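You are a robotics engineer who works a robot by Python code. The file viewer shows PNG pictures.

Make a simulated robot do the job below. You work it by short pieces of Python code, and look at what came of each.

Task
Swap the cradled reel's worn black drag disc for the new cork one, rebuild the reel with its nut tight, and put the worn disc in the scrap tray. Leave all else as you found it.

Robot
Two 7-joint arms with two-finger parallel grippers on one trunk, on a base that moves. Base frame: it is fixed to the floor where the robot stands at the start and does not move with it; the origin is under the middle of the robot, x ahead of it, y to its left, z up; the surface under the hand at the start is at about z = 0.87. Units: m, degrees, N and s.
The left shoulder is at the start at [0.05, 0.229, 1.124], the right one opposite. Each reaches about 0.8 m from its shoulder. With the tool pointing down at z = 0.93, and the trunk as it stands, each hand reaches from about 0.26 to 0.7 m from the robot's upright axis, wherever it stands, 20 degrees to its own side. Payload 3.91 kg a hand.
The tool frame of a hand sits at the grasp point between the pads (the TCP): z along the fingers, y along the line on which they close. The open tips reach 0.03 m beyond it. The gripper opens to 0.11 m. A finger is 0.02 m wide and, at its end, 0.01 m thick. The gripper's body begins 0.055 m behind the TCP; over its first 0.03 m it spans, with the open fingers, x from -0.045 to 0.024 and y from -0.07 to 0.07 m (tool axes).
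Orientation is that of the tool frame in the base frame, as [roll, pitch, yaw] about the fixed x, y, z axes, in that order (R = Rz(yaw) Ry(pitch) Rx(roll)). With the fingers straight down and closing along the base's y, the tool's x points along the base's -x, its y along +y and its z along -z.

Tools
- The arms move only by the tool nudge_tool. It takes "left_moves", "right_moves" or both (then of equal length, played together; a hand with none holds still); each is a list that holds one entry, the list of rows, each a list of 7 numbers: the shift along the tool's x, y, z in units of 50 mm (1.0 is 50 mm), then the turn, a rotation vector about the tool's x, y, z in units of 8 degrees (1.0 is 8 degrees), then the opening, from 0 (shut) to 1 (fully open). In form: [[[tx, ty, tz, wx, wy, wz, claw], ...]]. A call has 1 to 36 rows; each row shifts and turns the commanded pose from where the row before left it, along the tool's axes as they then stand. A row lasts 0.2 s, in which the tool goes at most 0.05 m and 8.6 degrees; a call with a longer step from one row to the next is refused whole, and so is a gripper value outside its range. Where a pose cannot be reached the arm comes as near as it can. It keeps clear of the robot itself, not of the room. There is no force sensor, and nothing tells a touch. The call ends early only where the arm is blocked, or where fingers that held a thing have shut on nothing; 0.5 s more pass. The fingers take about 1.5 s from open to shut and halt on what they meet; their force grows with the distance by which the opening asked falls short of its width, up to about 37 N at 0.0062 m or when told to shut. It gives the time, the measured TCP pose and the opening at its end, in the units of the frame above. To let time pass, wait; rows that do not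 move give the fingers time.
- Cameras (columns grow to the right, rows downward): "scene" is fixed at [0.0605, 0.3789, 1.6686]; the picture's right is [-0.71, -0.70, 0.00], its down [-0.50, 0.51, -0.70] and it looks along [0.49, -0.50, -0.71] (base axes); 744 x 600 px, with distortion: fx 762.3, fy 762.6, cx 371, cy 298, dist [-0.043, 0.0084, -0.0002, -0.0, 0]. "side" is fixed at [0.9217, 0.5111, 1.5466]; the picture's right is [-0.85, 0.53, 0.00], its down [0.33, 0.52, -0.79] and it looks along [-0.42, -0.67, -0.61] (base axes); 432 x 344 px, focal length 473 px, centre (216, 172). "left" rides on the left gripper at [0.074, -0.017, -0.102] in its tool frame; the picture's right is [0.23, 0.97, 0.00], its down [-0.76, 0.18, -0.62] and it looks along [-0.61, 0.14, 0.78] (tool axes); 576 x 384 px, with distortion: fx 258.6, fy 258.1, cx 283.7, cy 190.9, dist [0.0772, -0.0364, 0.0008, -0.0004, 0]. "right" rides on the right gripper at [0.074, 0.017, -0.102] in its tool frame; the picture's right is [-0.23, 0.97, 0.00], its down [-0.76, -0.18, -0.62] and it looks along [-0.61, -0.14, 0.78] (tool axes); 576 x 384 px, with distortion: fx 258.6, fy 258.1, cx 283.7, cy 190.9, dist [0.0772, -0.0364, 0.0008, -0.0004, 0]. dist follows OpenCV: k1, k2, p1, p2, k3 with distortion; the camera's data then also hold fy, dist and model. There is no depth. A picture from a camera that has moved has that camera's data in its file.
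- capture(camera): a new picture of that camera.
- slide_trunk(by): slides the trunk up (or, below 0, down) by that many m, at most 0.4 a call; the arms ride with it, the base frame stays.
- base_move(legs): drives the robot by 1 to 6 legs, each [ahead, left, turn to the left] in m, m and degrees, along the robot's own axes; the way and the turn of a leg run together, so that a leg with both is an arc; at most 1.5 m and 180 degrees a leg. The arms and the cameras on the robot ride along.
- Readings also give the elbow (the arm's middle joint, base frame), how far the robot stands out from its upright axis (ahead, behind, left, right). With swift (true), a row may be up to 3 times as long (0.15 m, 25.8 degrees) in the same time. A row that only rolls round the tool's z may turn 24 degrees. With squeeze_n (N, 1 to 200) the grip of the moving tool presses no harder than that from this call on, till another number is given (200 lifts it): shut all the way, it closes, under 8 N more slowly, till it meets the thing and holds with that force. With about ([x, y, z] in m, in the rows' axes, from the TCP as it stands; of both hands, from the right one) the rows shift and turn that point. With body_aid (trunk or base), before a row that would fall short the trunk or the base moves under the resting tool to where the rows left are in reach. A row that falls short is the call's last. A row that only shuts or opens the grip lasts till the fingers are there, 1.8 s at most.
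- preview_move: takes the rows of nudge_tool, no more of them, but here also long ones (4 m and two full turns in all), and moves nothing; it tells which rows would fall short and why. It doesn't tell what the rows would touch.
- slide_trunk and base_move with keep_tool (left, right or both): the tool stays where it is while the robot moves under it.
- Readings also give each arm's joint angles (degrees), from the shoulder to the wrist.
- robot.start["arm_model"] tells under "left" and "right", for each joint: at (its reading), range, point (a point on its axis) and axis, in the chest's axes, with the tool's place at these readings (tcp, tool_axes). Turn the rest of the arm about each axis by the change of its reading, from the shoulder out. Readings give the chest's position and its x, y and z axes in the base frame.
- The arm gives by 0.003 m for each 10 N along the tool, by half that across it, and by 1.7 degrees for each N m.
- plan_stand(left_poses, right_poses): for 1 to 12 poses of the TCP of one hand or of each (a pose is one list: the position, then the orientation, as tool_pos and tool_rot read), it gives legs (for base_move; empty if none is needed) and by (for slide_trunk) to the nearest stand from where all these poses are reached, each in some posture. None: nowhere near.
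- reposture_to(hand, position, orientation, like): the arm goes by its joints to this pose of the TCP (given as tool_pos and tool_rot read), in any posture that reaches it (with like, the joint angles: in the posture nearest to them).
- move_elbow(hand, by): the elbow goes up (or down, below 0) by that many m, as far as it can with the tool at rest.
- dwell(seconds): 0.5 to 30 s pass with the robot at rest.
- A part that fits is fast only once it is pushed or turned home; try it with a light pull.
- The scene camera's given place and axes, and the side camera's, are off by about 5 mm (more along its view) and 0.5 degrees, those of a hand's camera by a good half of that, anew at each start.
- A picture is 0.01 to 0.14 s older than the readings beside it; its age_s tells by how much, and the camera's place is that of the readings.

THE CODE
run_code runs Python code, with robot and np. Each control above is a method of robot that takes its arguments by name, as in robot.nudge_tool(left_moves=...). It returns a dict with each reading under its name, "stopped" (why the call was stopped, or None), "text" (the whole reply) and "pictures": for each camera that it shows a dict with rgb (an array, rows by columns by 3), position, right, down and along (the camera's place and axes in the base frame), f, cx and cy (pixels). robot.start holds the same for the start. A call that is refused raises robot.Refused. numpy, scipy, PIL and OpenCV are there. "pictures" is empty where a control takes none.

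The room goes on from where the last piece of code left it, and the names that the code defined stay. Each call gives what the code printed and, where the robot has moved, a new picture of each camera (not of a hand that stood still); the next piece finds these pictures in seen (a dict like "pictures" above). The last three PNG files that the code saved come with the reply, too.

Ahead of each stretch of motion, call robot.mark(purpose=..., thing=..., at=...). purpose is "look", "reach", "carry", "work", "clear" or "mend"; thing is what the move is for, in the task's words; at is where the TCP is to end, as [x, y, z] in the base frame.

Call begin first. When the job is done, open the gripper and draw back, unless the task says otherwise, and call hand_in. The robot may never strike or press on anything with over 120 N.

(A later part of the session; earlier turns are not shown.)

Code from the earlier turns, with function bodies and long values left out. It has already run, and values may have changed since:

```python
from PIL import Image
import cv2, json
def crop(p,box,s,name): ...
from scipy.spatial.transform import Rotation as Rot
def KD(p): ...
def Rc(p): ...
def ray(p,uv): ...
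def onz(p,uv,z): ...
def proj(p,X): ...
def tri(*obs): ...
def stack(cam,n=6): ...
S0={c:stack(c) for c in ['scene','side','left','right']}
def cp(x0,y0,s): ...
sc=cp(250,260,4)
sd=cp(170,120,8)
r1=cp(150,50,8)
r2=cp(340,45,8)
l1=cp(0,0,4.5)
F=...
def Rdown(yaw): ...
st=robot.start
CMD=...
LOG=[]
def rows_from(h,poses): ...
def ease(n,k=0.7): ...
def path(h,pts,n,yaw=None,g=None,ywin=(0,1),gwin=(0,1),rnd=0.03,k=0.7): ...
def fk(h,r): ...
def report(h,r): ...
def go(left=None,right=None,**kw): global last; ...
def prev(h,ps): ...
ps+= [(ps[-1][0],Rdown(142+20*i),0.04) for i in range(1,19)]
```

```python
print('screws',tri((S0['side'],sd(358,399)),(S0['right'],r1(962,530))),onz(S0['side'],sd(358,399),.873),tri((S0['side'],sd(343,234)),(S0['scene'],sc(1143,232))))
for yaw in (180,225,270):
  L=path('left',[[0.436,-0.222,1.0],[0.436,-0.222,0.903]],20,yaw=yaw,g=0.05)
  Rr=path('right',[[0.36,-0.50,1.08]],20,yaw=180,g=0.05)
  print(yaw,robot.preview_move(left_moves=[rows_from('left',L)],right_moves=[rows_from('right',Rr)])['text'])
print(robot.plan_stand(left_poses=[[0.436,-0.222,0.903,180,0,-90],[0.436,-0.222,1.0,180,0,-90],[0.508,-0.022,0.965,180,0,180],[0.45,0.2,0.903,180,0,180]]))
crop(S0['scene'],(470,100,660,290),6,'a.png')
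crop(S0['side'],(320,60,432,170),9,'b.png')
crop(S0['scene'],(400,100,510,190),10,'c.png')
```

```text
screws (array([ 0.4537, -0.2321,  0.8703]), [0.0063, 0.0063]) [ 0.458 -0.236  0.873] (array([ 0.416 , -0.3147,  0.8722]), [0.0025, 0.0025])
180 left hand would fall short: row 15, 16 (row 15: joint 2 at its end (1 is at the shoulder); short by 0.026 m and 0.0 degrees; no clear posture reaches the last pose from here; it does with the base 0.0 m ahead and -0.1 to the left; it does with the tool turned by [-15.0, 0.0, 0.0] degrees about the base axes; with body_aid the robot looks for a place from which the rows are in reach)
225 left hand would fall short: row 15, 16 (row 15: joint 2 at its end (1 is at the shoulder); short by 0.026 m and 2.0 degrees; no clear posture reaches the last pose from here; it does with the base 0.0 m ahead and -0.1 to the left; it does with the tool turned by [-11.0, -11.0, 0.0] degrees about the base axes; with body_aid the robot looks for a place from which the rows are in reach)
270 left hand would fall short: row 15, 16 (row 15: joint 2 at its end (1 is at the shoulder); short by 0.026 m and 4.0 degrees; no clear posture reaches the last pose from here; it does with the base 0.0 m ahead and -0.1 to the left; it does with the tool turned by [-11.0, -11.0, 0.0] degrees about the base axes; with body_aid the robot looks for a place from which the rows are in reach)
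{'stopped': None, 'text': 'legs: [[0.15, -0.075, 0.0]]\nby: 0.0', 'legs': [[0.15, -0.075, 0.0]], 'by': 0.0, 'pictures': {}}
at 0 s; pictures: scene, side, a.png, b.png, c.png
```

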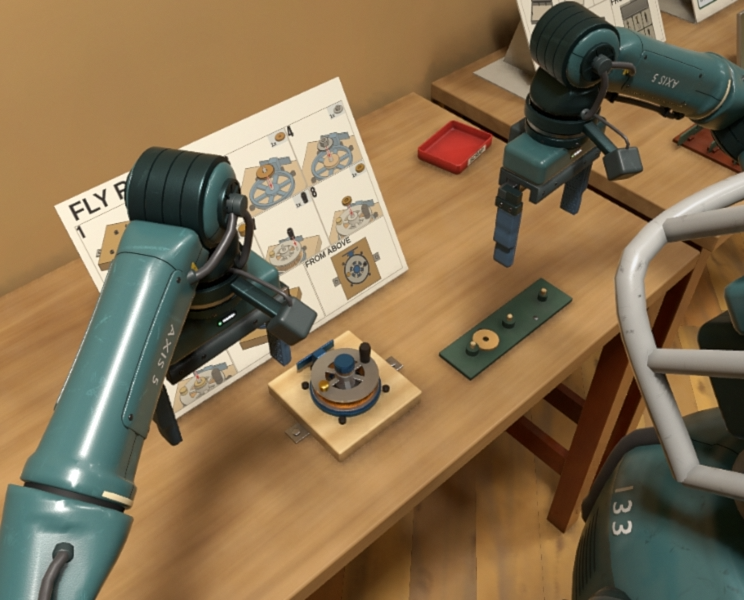

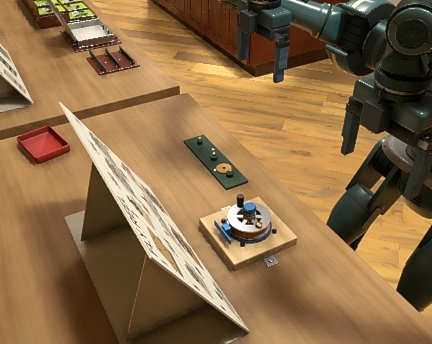

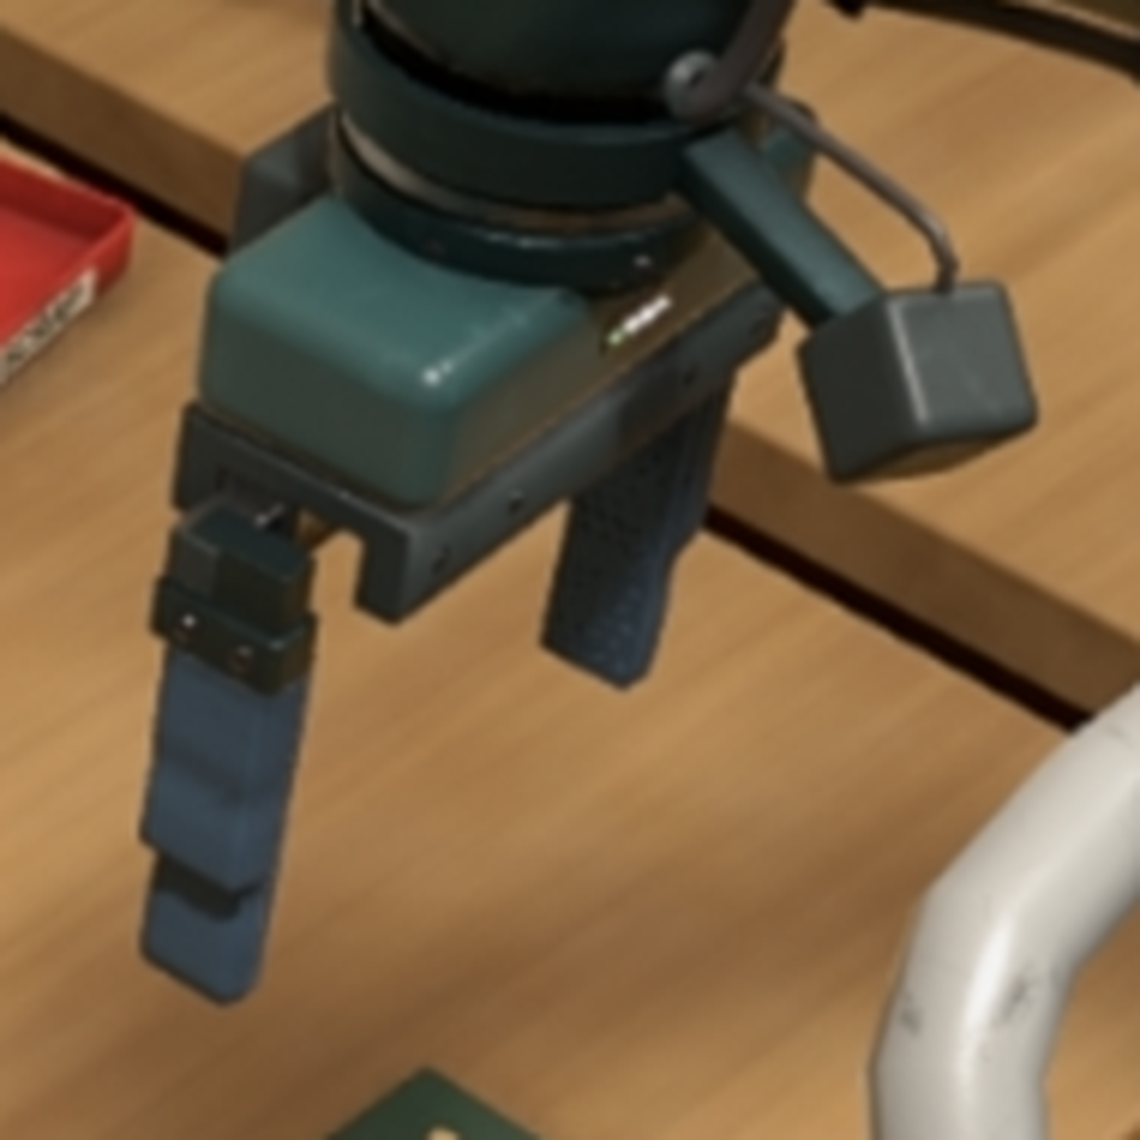

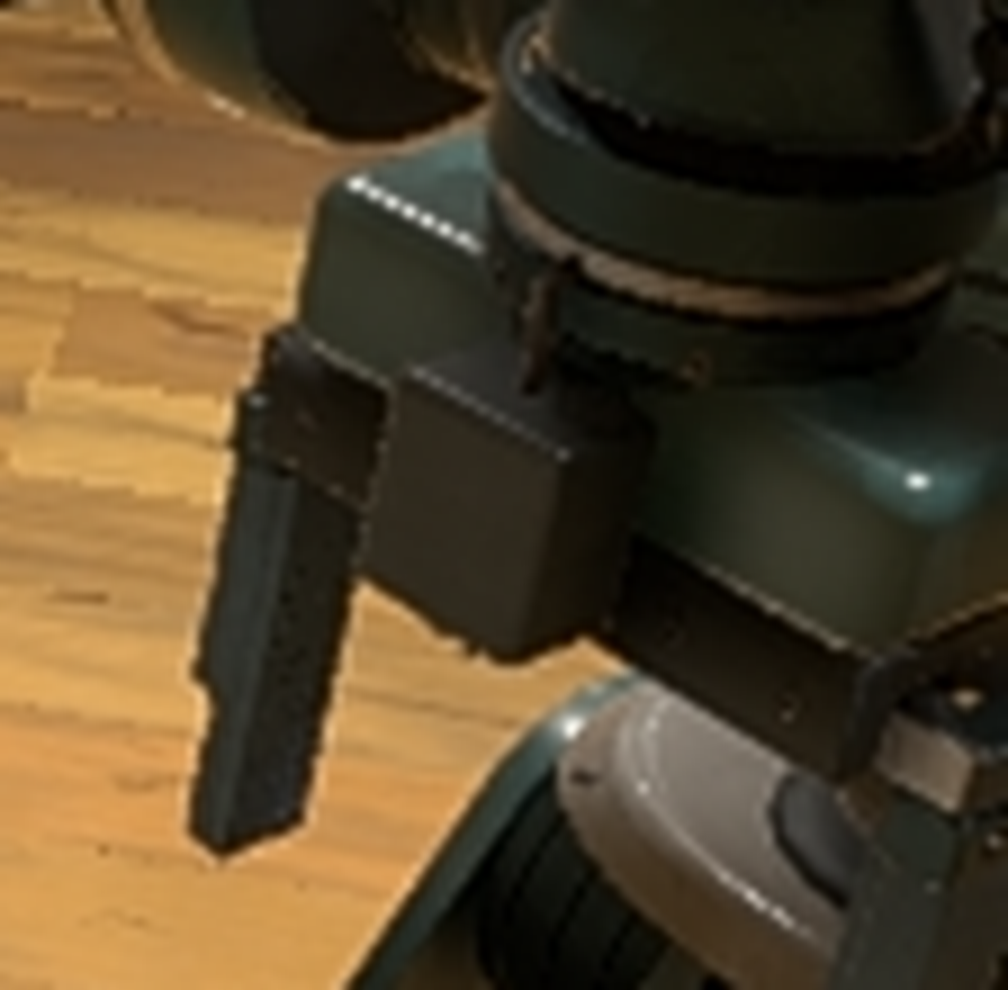

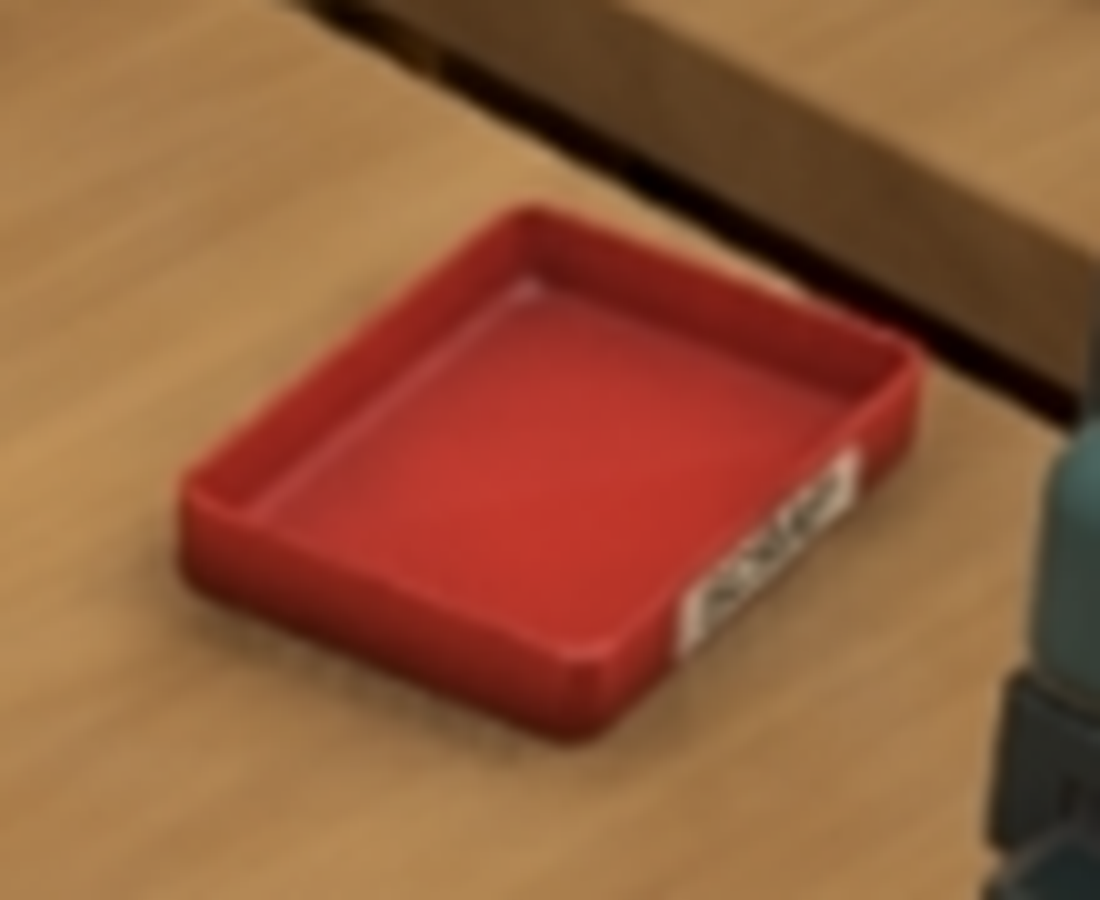

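```python
print('edge',onz(S0['scene'],(285,594),.868),onz(S0['scene'],(697,250),.868),'leg foot',onz(S0['scene'],(560,530),0))
for d in ([0.0,-0.11,0],[0.04,-0.10,0],[0.04,-0.12,0]):
  d=np.array(d)
  L=path('left',[np.array([0.436,-0.235,1.0])-d,np.array([0.436,-0.235,0.903])-d],20,yaw=250,g=0.05)
  Rr=path('right',[[0.36,-0.42,1.08]],20,yaw=180,g=0.05)
  print(d,'L',robot.preview_move(left_moves=[rows_from('left',L)],right_moves=[rows_from('right',Rr)])['text'])
  L=path('left',[np.array([0.45,0.2,1.02])-d],20,yaw=180,g=0.05)
  Rr=path('right',[np.array([0.515,-0.012,1.02])-d,np.array([0.515,-0.012,0.92])-d],20,yaw=180,g=0.05)
  print(d,'R',robot.preview_move(left_moves=[rows_from('left',L)],right_moves=[rows_from('right',Rr)])['text'])
```

```text
edge [0.368  0.1987 0.868 ] [ 0.3225 -0.6227  0.868 ] leg foot [ 0.3533 -0.5573  0.    ]
[ 0.   -0.11  0.  ] L every row is in reach
[ 0.   -0.11  0.  ] R every row is in reach
[ 0.04 -0.1   0.  ] L every row is in reach
[ 0.04 -0.1   0.  ] R every row is in reach
[ 0.04 -0.12  0.  ] L every row is in reach
[ 0.04 -0.12  0.  ] R every row is in reach
at 0 s; pictures: scene, side
```

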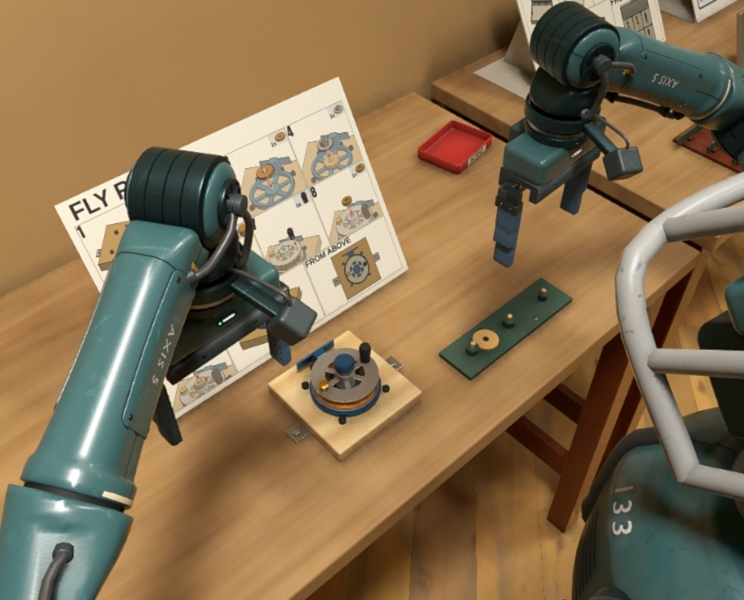

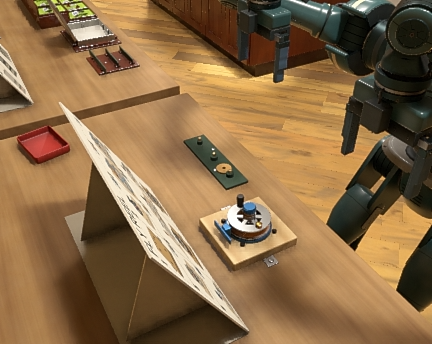

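```python
robot.mark(purpose='reach',thing='reel nut',at=[0.508,-0.022,0.965])
r=robot.base_move(legs=[[0.02,-0.12,0]]); last=r
print(r['text'])
S1={c:stack(c) for c in ['scene','side','left','right']}
for c in S1: print({a:b for a,b in S1[c].items() if a in('position','along','right')})
for h in CMD: print(fk(h,r))
R1={k:v for k,v in r.items() if k!='pictures'}
crop(S1['scene'],(40,60,420,430),3.5,'a.png')
```

```text
time: 1.9
left_tool_pos: [0.4537, 0.0632, 1.1628]
left_tool_rot: [-179.9, 0.1, 179.7]
left_finger_gap: 0.11
left_joint angles: [116.3, 39.5, -83.8, 93.0, -67.3, 111.0, -121.1]
left_elbow: [0.2933, 0.2915, 1.2412]
right_tool_pos: [0.3902, -0.3064, 1.1583]
right_tool_rot: [-180.0, 0.0, 179.7]
right_finger_gap: 0.1099
right_joint angles: [110.7, 44.9, -72.2, 107.2, -64.1, 115.2, -109.4]
right_elbow: [0.284, -0.5514, 1.2118]
trunk travel left (down, up): [-0.344, 0.159]
robot x, y, heading: [0.0153, -0.1185, -0.1]
stands out: [0.481, 0.295, 0.476, 0.502]
chest position: [0.0181, -0.1182, 1.1238]
chest axes: [[1.0, -0.0044, -0.0002], [0.0044, 1.0, -0.0001], [0.0002, 0.0001, 1.0]]
{'position': array([0.0605, 0.3789, 1.6686]), 'right': array([-0.7117, -0.7025,  0.    ]), 'along': array([ 0.4934, -0.4999, -0.7118])}
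{'position': array([0.9217, 0.5111, 1.5466]), 'right': array([-0.8472,  0.5313,  0.    ]), 'along': array([-0.42  , -0.6696, -0.6125])}
{'position': array([0.3791, 0.047 , 1.2655]), 'right': array([-0.2254,  0.9743, -0.0005]), 'along': array([ 0.6084,  0.1403, -0.7811])}
{'position': array([ 0.3163, -0.2899,  1.2595]), 'right': array([ 0.2327,  0.9726, -0.0002]), 'along': array([ 0.6055, -0.145 , -0.7825])}
(array([0.4529, 0.0629, 1.162 ]), array([[-1.    ,  0.004 ,  0.0008],
       [ 0.004 ,  1.    ,  0.0002],
       [-0.0008,  0.0002, -1.    ]]))
(array([ 0.389 , -0.3076,  1.1575]), array([[-1.    ,  0.0047, -0.0014],
       [ 0.0047,  1.    ,  0.0006],
       [ 0.0014,  0.0006, -1.    ]]))
at 2 s; pictures: scene, right, left, side, a.png
```

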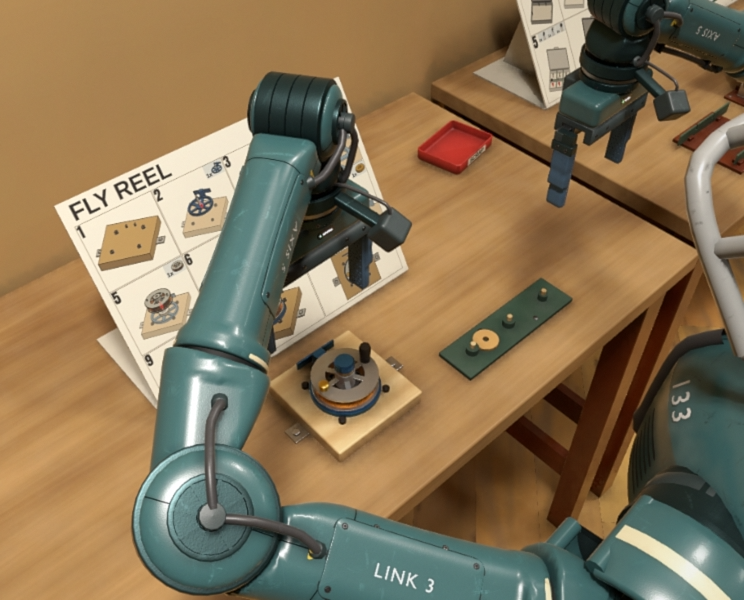

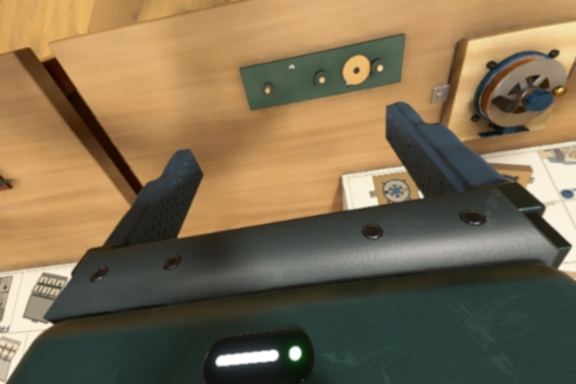

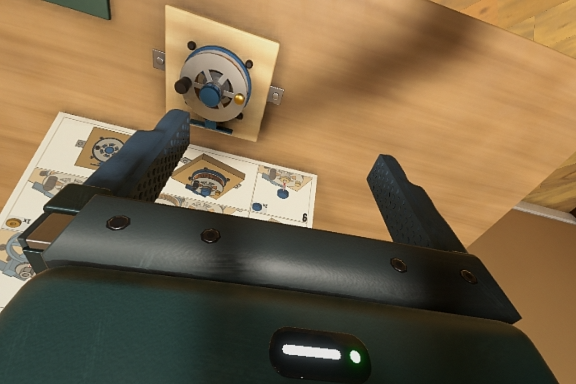

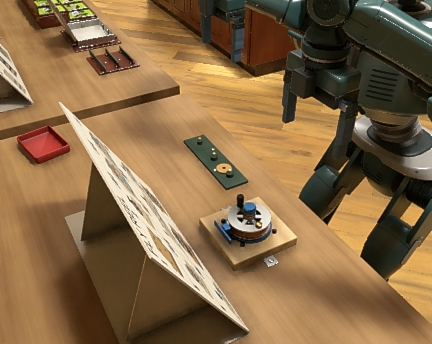

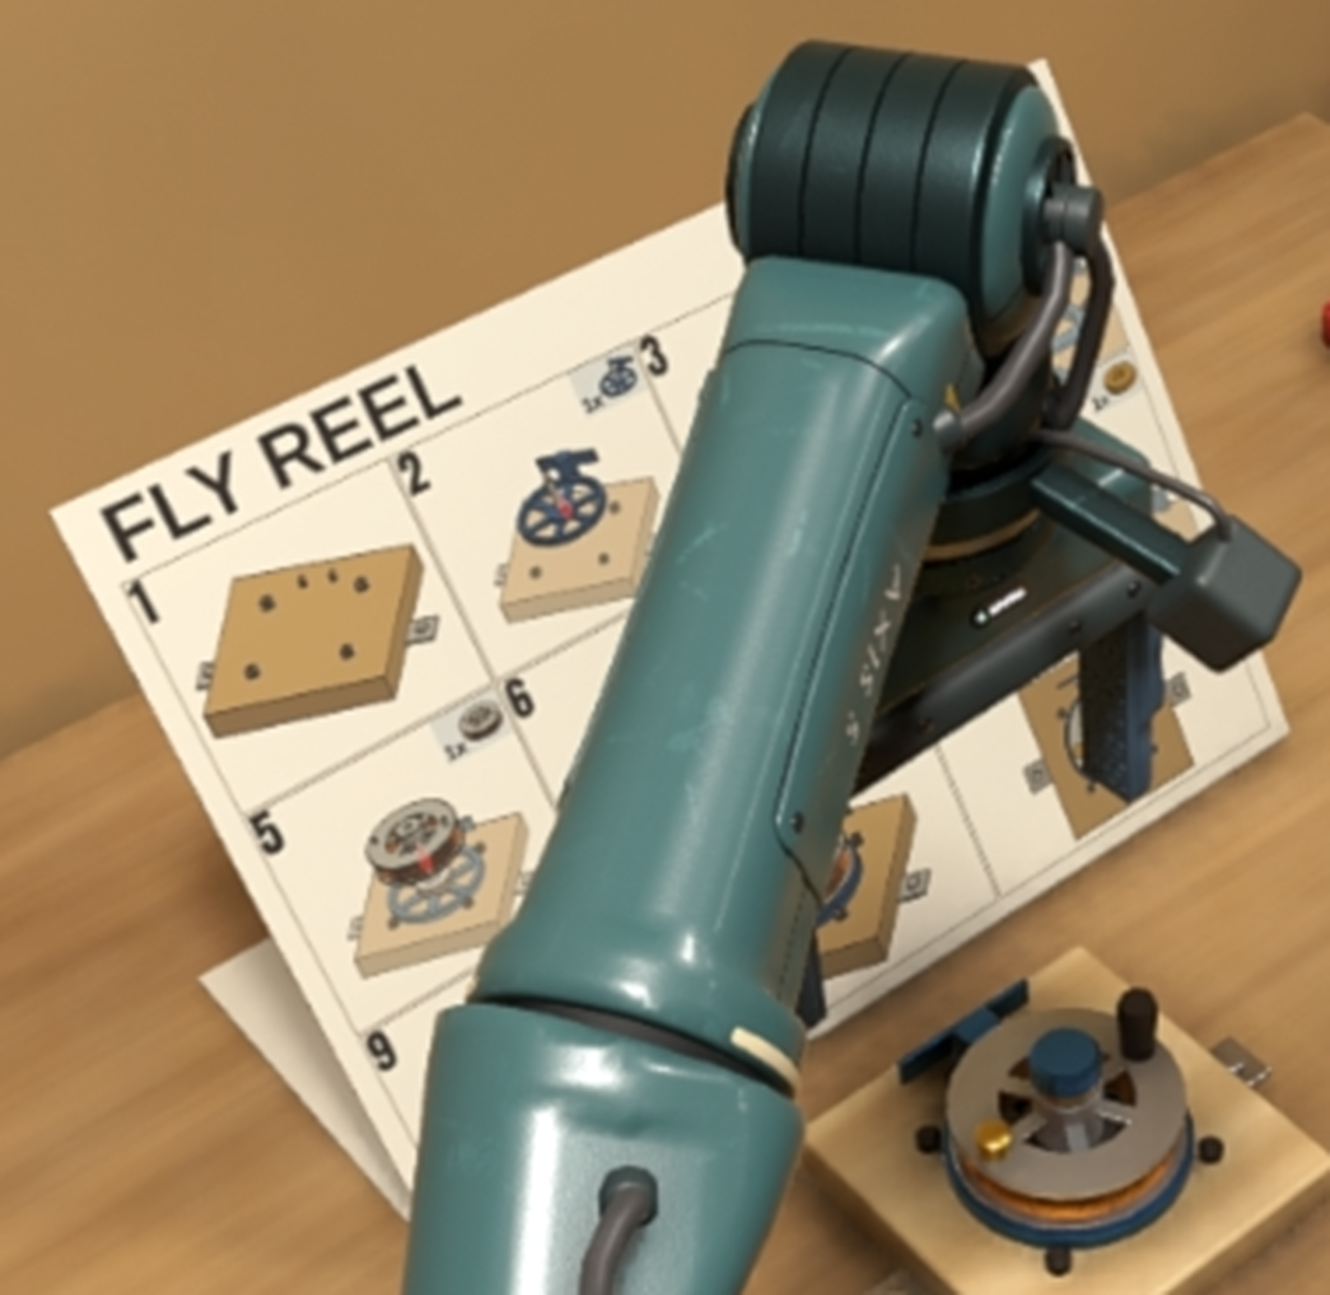

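```python
CMD['left'].update(p=np.array([0.4532,0.0630,1.162]),R=Rdown(179.75),yaw=179.75)
CMD['right'].update(p=np.array([0.3895,-0.3070,1.158]),R=Rdown(179.75),yaw=179.75)
V={}
def snap(name,h='left',n=6):
    p=stack(h,n); p['cmd']=dict(CMD[h]); p['r']={k:v for k,v in last.items() if k!='pictures'}; p['h']=h; V[name]=p; return p
snap('L0'); snap('R0','right')
print(tri((S1['left'],(209,95)),(S0['scene'],F['nut']['scene']),(S0['side'],F['nut']['side'])),onz(S1['left'],(209,95),0.943),onz(S1['right'],(540,101),.943))
r=go(left=path('left',[[0.505,-0.019,1.02]],8,yaw=155,g=0.07))
p=snap('L1')
crop(p,(150,40,420,240),5,'a.png')
```

```text
(array([ 0.5083, -0.0234,  0.945 ]), [0.0072, 0.005, 0.0032]) [ 0.5049 -0.0174  0.943 ] [ 0.4988 -0.0207  0.943 ]
left t 4.0 stop None cmd [ 0.505 -0.019  1.02 ] yaw 155.0 | meas-cmd mm [0.7 1.5 0.5] fk-cmd [-0.3  1.7  0.4] rot err [-0.18 -0.14 -0.  ] gap 0.07 q [103.8, 28.1, -93.5, 89.4, -77.8, 92.9, -143.4] chest [0.018, -0.1187, 1.1234]
at 4 s; pictures: scene, left, side, a.png
```

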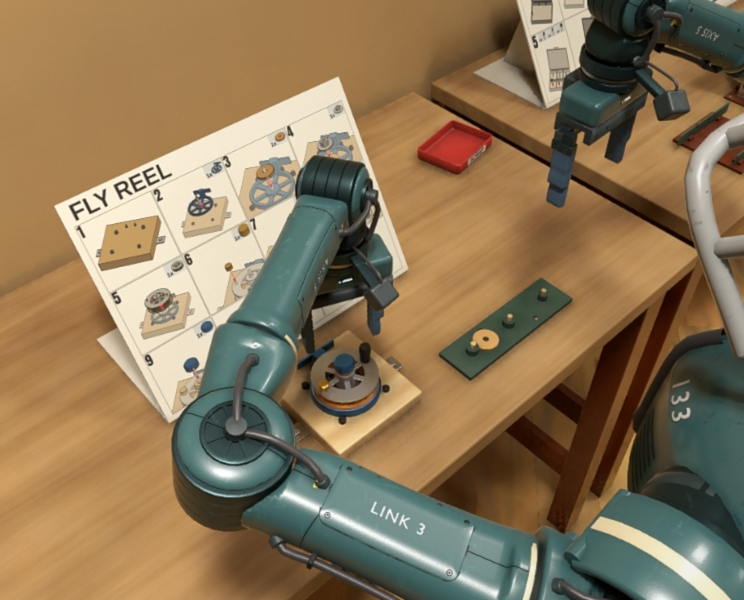

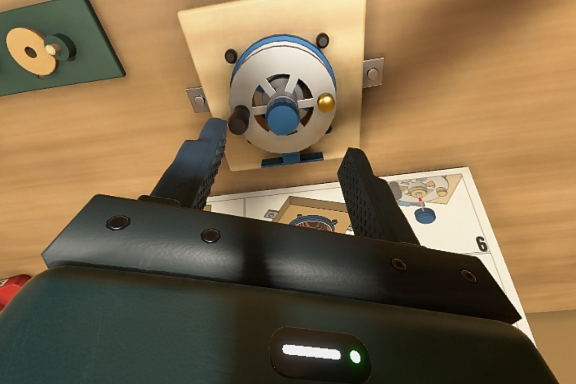

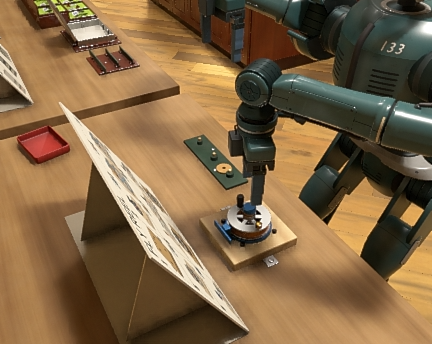

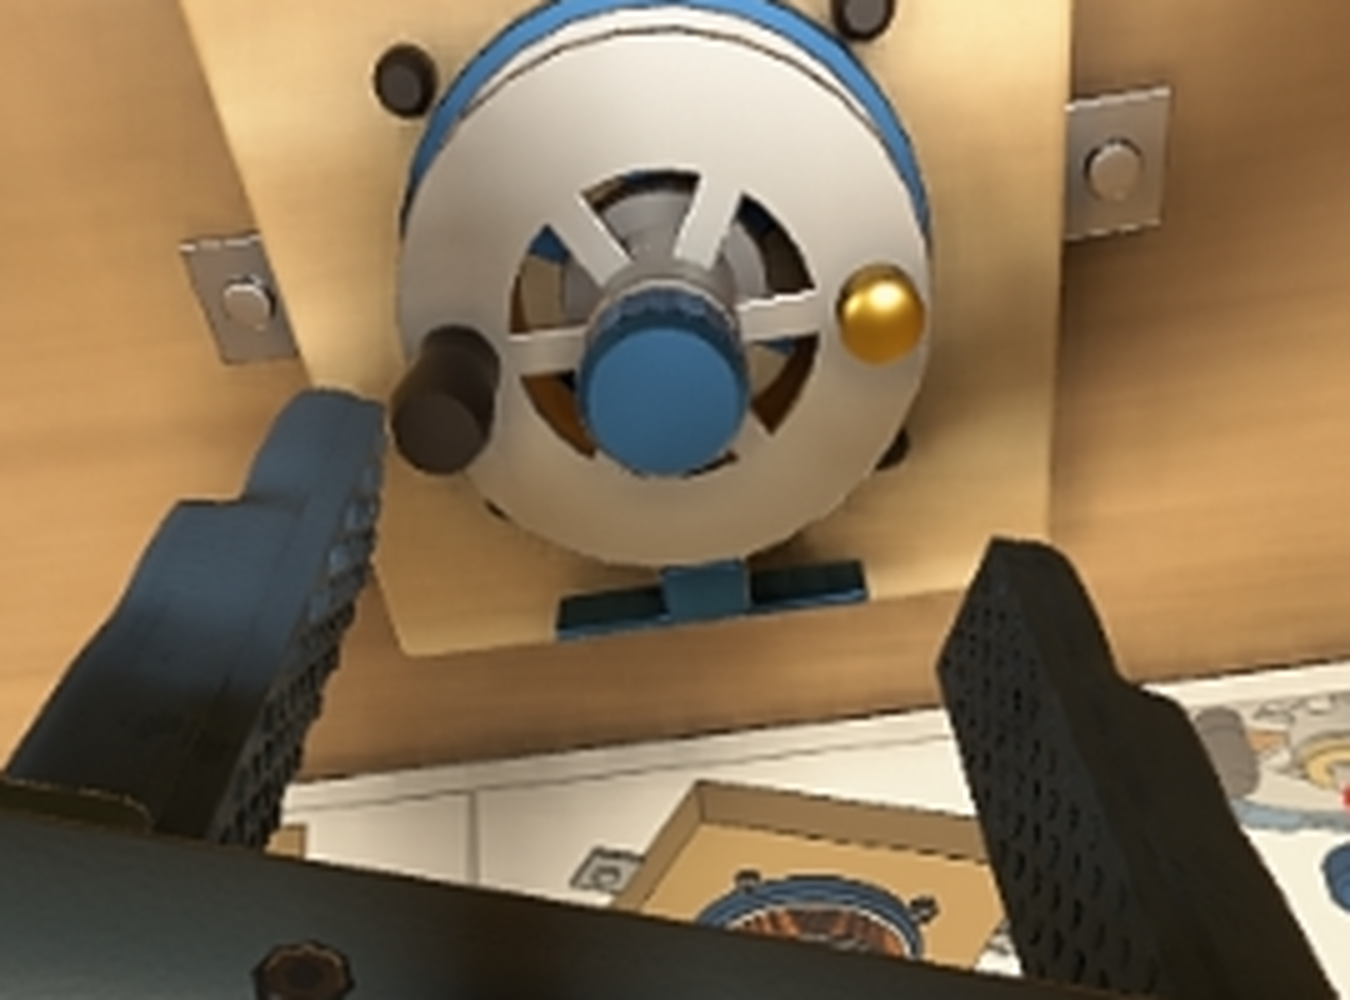

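```python
def toolcam(p):
    h=p['h'];r=p['r'];Rt=Rot.from_euler('xyz',r[h+'_tool_rot'],degrees=True)
    return Rt.inv().apply(p['position']-np.array(r[h+'_tool_pos'])),Rt.inv().as_matrix()@Rc(p)
for k in V: print(k,*toolcam(V[k]))
def gam(a,g=0.6): return (255*(a/255.)**g).astype(np.uint8)
def tile(items,name,cols=2):
    ims=[]
    for rgb,box,s in items:
        im=Image.fromarray(rgb).crop(box); ims.append(im.resize((int(im.width*s),int(im.height*s)),Image.BICUBIC))
    w=max(i.width for i in ims);h=max(i.height for i in ims)
    o=Image.new('RGB',(w*cols,h*((len(ims)+cols-1)//cols)))
    for k,i in enumerate(ims): o.paste(i,((k%cols)*w,(k//cols)*h))
    o.save(name)
tile([(gam(S0['left']['rgb']),(150,100,200,160),12),(gam(V['L0']['rgb']),(360,145,410,205),12),(gam(V['L1']['rgb']),(190,110,240,170),12),(gam(V['L1']['rgb']),(330,140,380,200),12)],'a.png')
crop(V['L1'],(0,0,135,105),9,'b.png')
```

```text
L0 [ 0.0743 -0.0168 -0.1028] [[ 0.2305 -0.7611 -0.6063]
 [ 0.9731  0.1792  0.1449]
 [-0.0016 -0.6234  0.7819]]
R0 [ 0.074   0.0161 -0.1012] [[-0.2276 -0.762  -0.6062]
 [ 0.9738 -0.178  -0.1418]
 [ 0.0002 -0.6226  0.7825]]
L1 [ 0.0739 -0.0158 -0.1032] [[ 0.2295 -0.7622 -0.6053]
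 [ 0.9733  0.1804  0.1419]
 [ 0.001  -0.6217  0.7833]]
at 4 s; pictures: a.png, b.png
```

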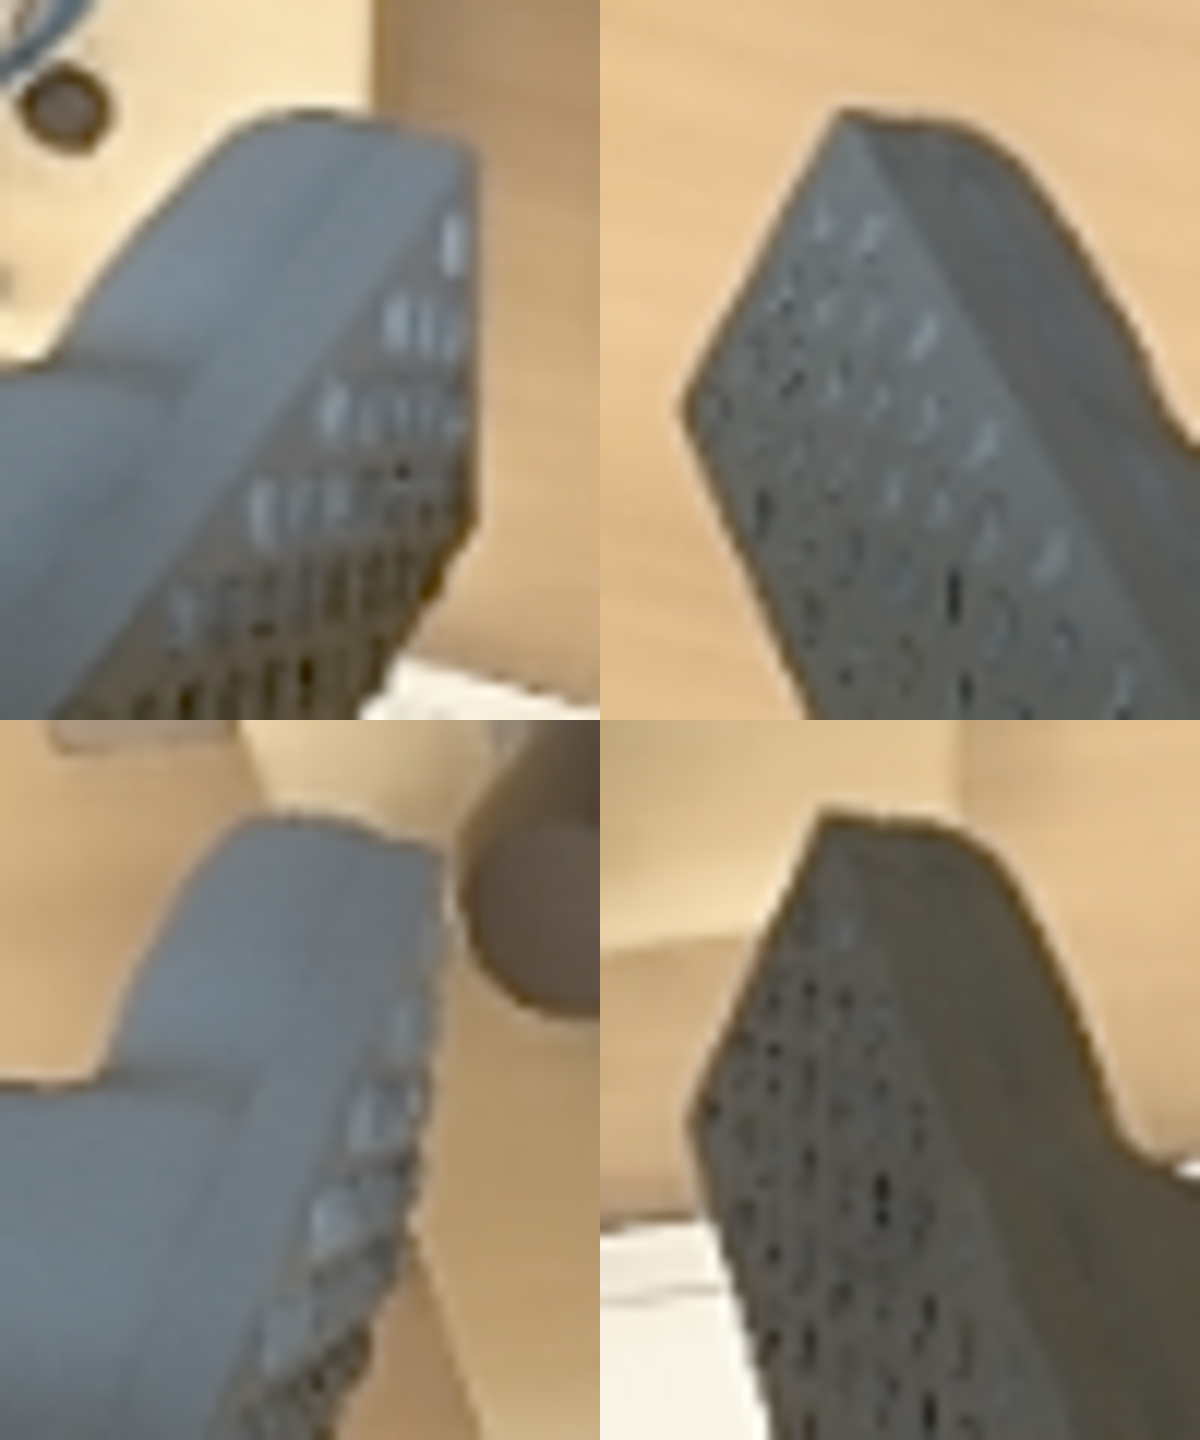

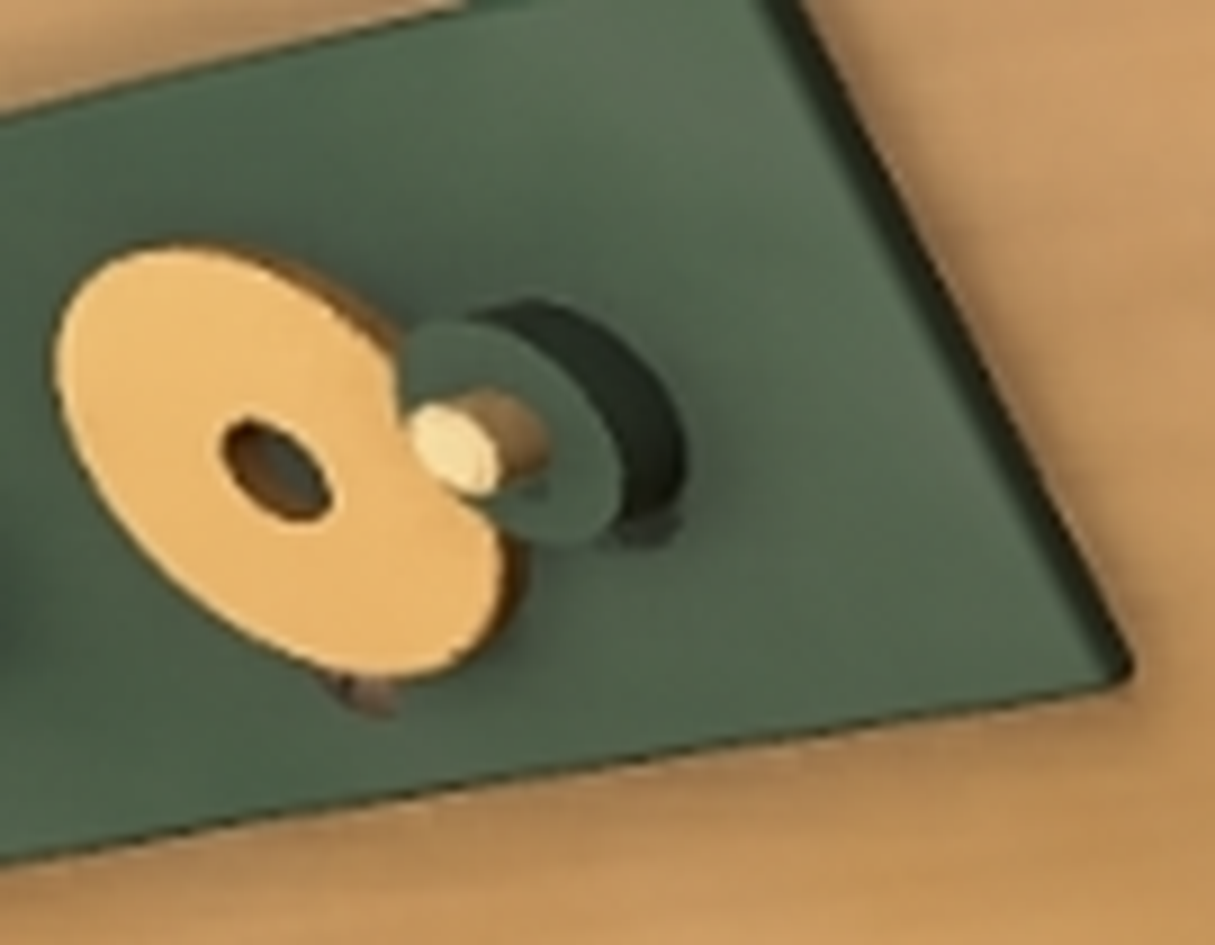

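```python
from scipy.optimize import least_squares
from scipy.ndimage import map_coordinates, gaussian_filter1d
def orth(M):
    u,s,vt=np.linalg.svd(M);return u@vt
NOM={'left':(np.array([0.074,-0.017,-0.102]),orth(np.array([[0.2288,-0.7614,-0.6066],[0.9735,0.1790,0.1426],[0,-0.6230,0.7822]]))),
     'right':(np.array([0.074,0.017,-0.102]),orth(np.array([[-0.2288,-0.7614,-0.6066],[0.9735,-0.1790,-0.1426],[0,-0.6230,0.7822]])))}
def mount(h,x): return NOM[h][0]+x[:3],Rot.from_rotvec(x[3:6]).as_matrix()@NOM[h][1]
def mkcam(p,pos,M):
    q=dict(p);q['position']=pos;q['right'],q['down'],q['along']=M.T;return q
tips=[(.11,-1,1,cp(150,100,12)(478,147)),(.11,-1,-1,cp(150,100,12)(478,525)),(.11,1,1,cp(360,145,12)(238,105)),(.11,1,-1,cp(360,145,12)(80,412)),
(.07,-1,1,cp(190,110,12)(445,135)),(.07,-1,-1,cp(190,110,12)(415,510)),(.07,1,1,cp(330,140,12)(220,88)),(.07,1,-1,cp(330,140,12)(86,405))]
def tipres(h,x,w,dg,tips):
    c=mkcam(S0[h],*mount(h,x))
    return (proj(c,[[sx*w,sy*(g/2+dg),0.03] for g,sy,sx,uv in tips])-np.array([t[3] for t in tips])).ravel()
f=lambda x:np.r_[tipres('left',x,x[6],x[7],tips)/.3,x[:3]/.003,x[3:6]/.005,(x[6]-.01)/.001,x[7]/.0005]
s=least_squares(f,np.r_[np.zeros(6),.01,0],x_scale=.001);print(s.x*1e3,tipres('left',s.x,s.x[6],s.x[7],tips).round(2))
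print(np.sqrt(np.diag(np.linalg.inv(s.jac.T@s.jac)))*1e3)
MX={'left':s.x[:6].copy(),'right':np.zeros(6)}
def toolpose(p):
    """best estimate of the tool pose for a picture: mean of tool reading, camera reading and joint model"""
    h=p['h'];r=p['r'];R1_=Rot.from_euler('xyz',r[h+'_tool_rot'],degrees=True).as_matrix();p1=np.array(r[h+'_tool_pos'])
    R2=Rc(p)@NOM[h][1].T; p3,R3=fk(h,r)
    R=orth(R1_+R2+R3); p2=p['position']-R2@NOM[h][0]
    return (p1+p2+p3)/3,R
def wcam(p,pose=None):
    t,R=toolpose(p) if pose is None else pose; m=mount(p['h'],MX[p['h']]); return mkcam(p,t+R@m[0],R@m[1])
def tcam(p): return mkcam(p,*mount(p['h'],MX[p['h']]))
def circ(c,r,th): return np.c_[c[0]+r*np.cos(th),c[1]+r*np.sin(th),np.full(len(th),c[2])]
def edges(cam,c,r,th=None,w=2.5,minc=4,chan=None,sign=0):
    th=np.radians(np.arange(0,360,4)) if th is None else np.radians(th)
    uv=proj(cam,circ(c,r,th));t=proj(cam,circ(c,r,th+1e-3))-uv;n=np.c_[t[:,1],-t[:,0]];n/=np.linalg.norm(n,axis=1)[:,None]
    n*=np.sign(((uv-proj(cam,c))*n).sum(1))[:,None]
    s=np.arange(-w-1,w+1.01,.1);out=[];im=cam['rgb'].astype(float)
    for a,b in zip(uv,n):
        q=a+s[:,None]*b
        if q.min()<0 or q[:,0].max()>im.shape[1]-1 or q[:,1].max()>im.shape[0]-1: continue
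        pr=np.array([map_coordinates(im[...,k],[q[:,1],q[:,0]],order=1) for k in range(3)])
        d=gaussian_filter1d(pr,5,axis=1,order=1,mode='nearest')*10
        g=np.linalg.norm(d,axis=0) if chan is None else np.array(chan)@d
        i=10+np.argmax(g[10:-10])
        if g[i]>minc and 10<i<len(s)-11: out.append(q[i])
    return np.array(out)
def onzs(cam,uvs,z):
    K,D=KD(cam);x=cv2.undistortPointsIter(np.array(uvs,float).reshape(-1,1,2),K,D,None,None,(3,50,1e-9))[:,0]
    d=np.c_[x,np.ones(len(x))]@Rc(cam).T;o=np.array(cam['position']);return o+d*((z-o[2])/d[:,2])[:,None]
def fitc(cam,uvs,z,r=None):
    X=onzs(cam,uvs,z)[:,:2];A=np.c_[2*X,np.ones(len(X))];s=np.linalg.lstsq(A,(X**2).sum(1),rcond=None)[0];x0=np.r_[s[:2],np.sqrt(s[2]+s[:2]@s[:2])]
    s=least_squares(lambda x:np.linalg.norm(X-x[:2],axis=1)-(x[2] if r is None else r),x0,loss='cauchy',f_scale=.00015,x_scale=.001)
    return np.r_[s.x[:2],z],(s.x[2] if r is None else r),np.median(np.abs(s.fun))
def track(cam,c,r,th=None,w=2.5,**k):
    for i in range(3):
        e=edges(cam,c,r,th,w if i==0 else min(w,1.3),**k);c,r,m=fitc(cam,e,c[2])
    return c,r,m,e
def over(cam,box,s,name,circs=(),pts=(),g=1.0):
    im=Image.fromarray(gam(cam['rgb'],g)).crop(box);im=np.array(im.resize((int(im.width*s),int(im.height*s)),Image.BICUBIC))
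    T=lambda uv:((np.array(uv)+.5-box[:2])*s).round().astype(int)
    for c,r in circs:
        for a in T(proj(cam,circ(c,r,np.radians(np.arange(0,360,6))))): cv2.circle(im,tuple(map(int,a)),1,(0,255,0),-1)
    for e in pts:
        for a in T(e): cv2.circle(im,tuple(map(int,a)),2,(255,0,0),-1)
    Image.fromarray(im).save(name)
c=wcam(V['L1']);q=cp(150,40,5)
n0=fitc(c,[q(*a) for a in[(585,402),(663,328),(741,402),(665,475)]],.944);print(n0)
s0=fitc(c,[q(*a) for a in[(398,300),(660,32),(930,290),(640,565)]],.917);print(s0)
nut=track(c,n0[0],n0[1]);sp=track(c,s0[0],s0[1]);print(nut[:3],sp[:3])
over(c,(220,25,345,175),8,'a.png',[nut[:2],sp[:2]],[nut[3],sp[3]])
```

```text
[ 0.1064 -1.247  -4.2755  1.6273  1.1927  2.2836  9.7135  0.4293] [-0.22  0.4  -0.17  0.62  0.4   0.06 -0.31  0.17  0.43 -0.11  0.01 -1.06
  0.15 -0.1  -0.36 -0.01]
[0.7523 0.7071 0.791  3.7451 4.6874 2.2017 0.0876 0.241 ]
(array([ 0.5074, -0.0202,  0.944 ]), np.float64(0.011429364292430452), np.float64(0.00010174414000445678))
(array([ 0.5073, -0.0203,  0.917 ]), np.float64(0.04309255111677782), np.float64(4.352120674202403e-06))
(array([ 0.508 , -0.0201,  0.944 ]), np.float64(0.011689922410744982), np.float64(0.0001608723671728627)) (array([ 0.5076, -0.0204,  0.917 ]), np.float64(0.04316502410487462), np.float64(0.00019917752864416147))
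at 4 s; pictures: a.png
```

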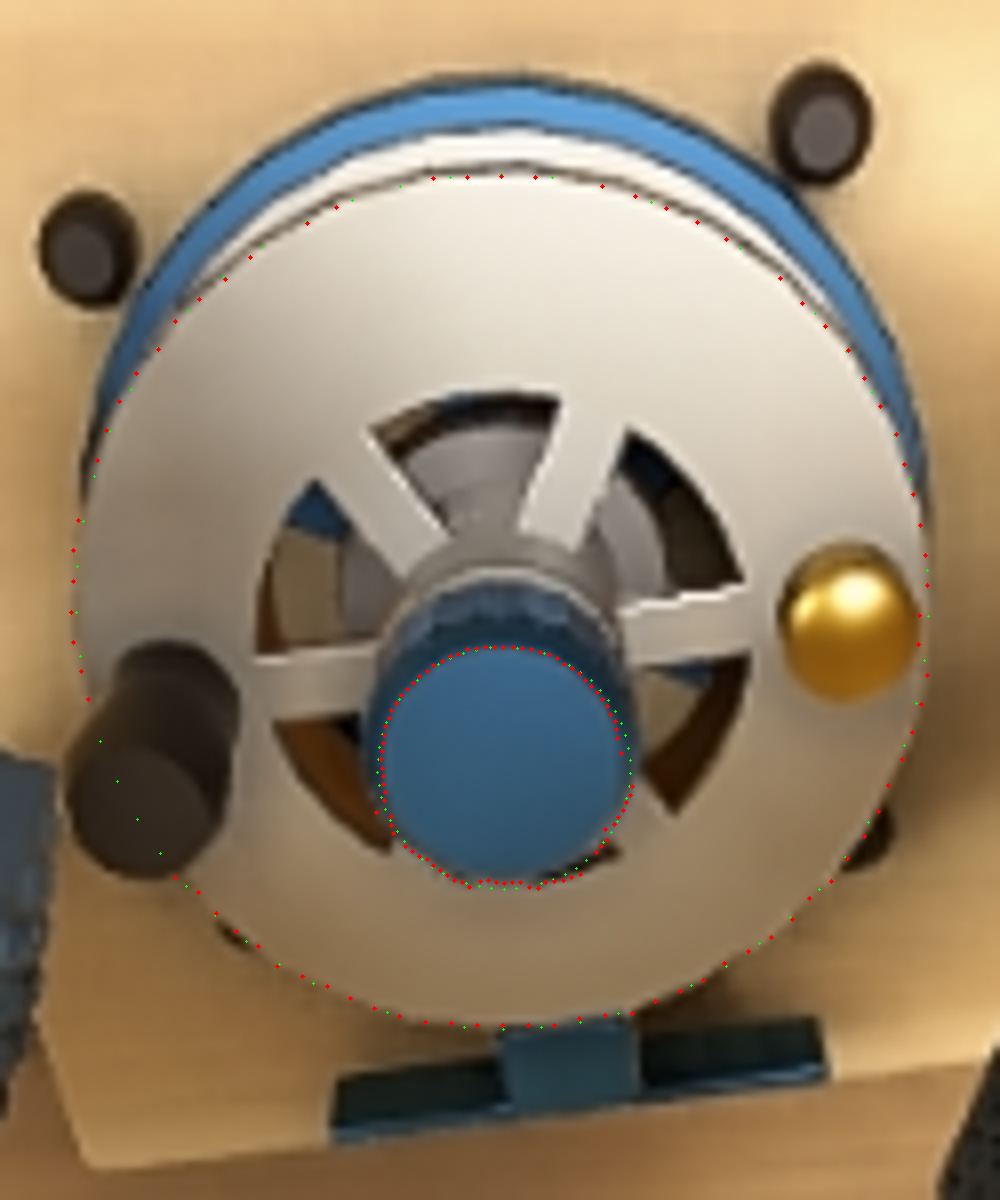

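```python
print(toolpose(V['L1'])[0]-CMD['left']['p'])
r=go(left=path('left',[[0.5073,-0.0213,0.983]],5,yaw=137,g=0.036))
p=snap('L2');print(toolpose(p)[0]-CMD['left']['p'])
crop(p,(195,40,365,225),7,'a.png')
V['sc2']=stack('scene');V['sd2']=stack('side')
tile([(V['sc2']['rgb'],(295,315,395,425),7),(V['sd2']['rgb'],(215,175,285,252),10)],'b.png')
```

```text
[0.0005 0.0019 0.0008]
left t 5.4 stop None cmd [ 0.5073 -0.0213  0.983 ] yaw 137.0 | meas-cmd mm [-1.4  1.6  0.3] fk-cmd [-0.6  0.4 -0.2] rot err [-0.21  0.06 -0.1 ] gap 0.0367 q [100.2, 27.7, -95.3, 90.0, -80.8, 89.4, -160.9] chest [0.018, -0.1186, 1.1239]
[-0.0008  0.001   0.0002]
at 5 s; pictures: scene, left, side, a.png, b.png
```

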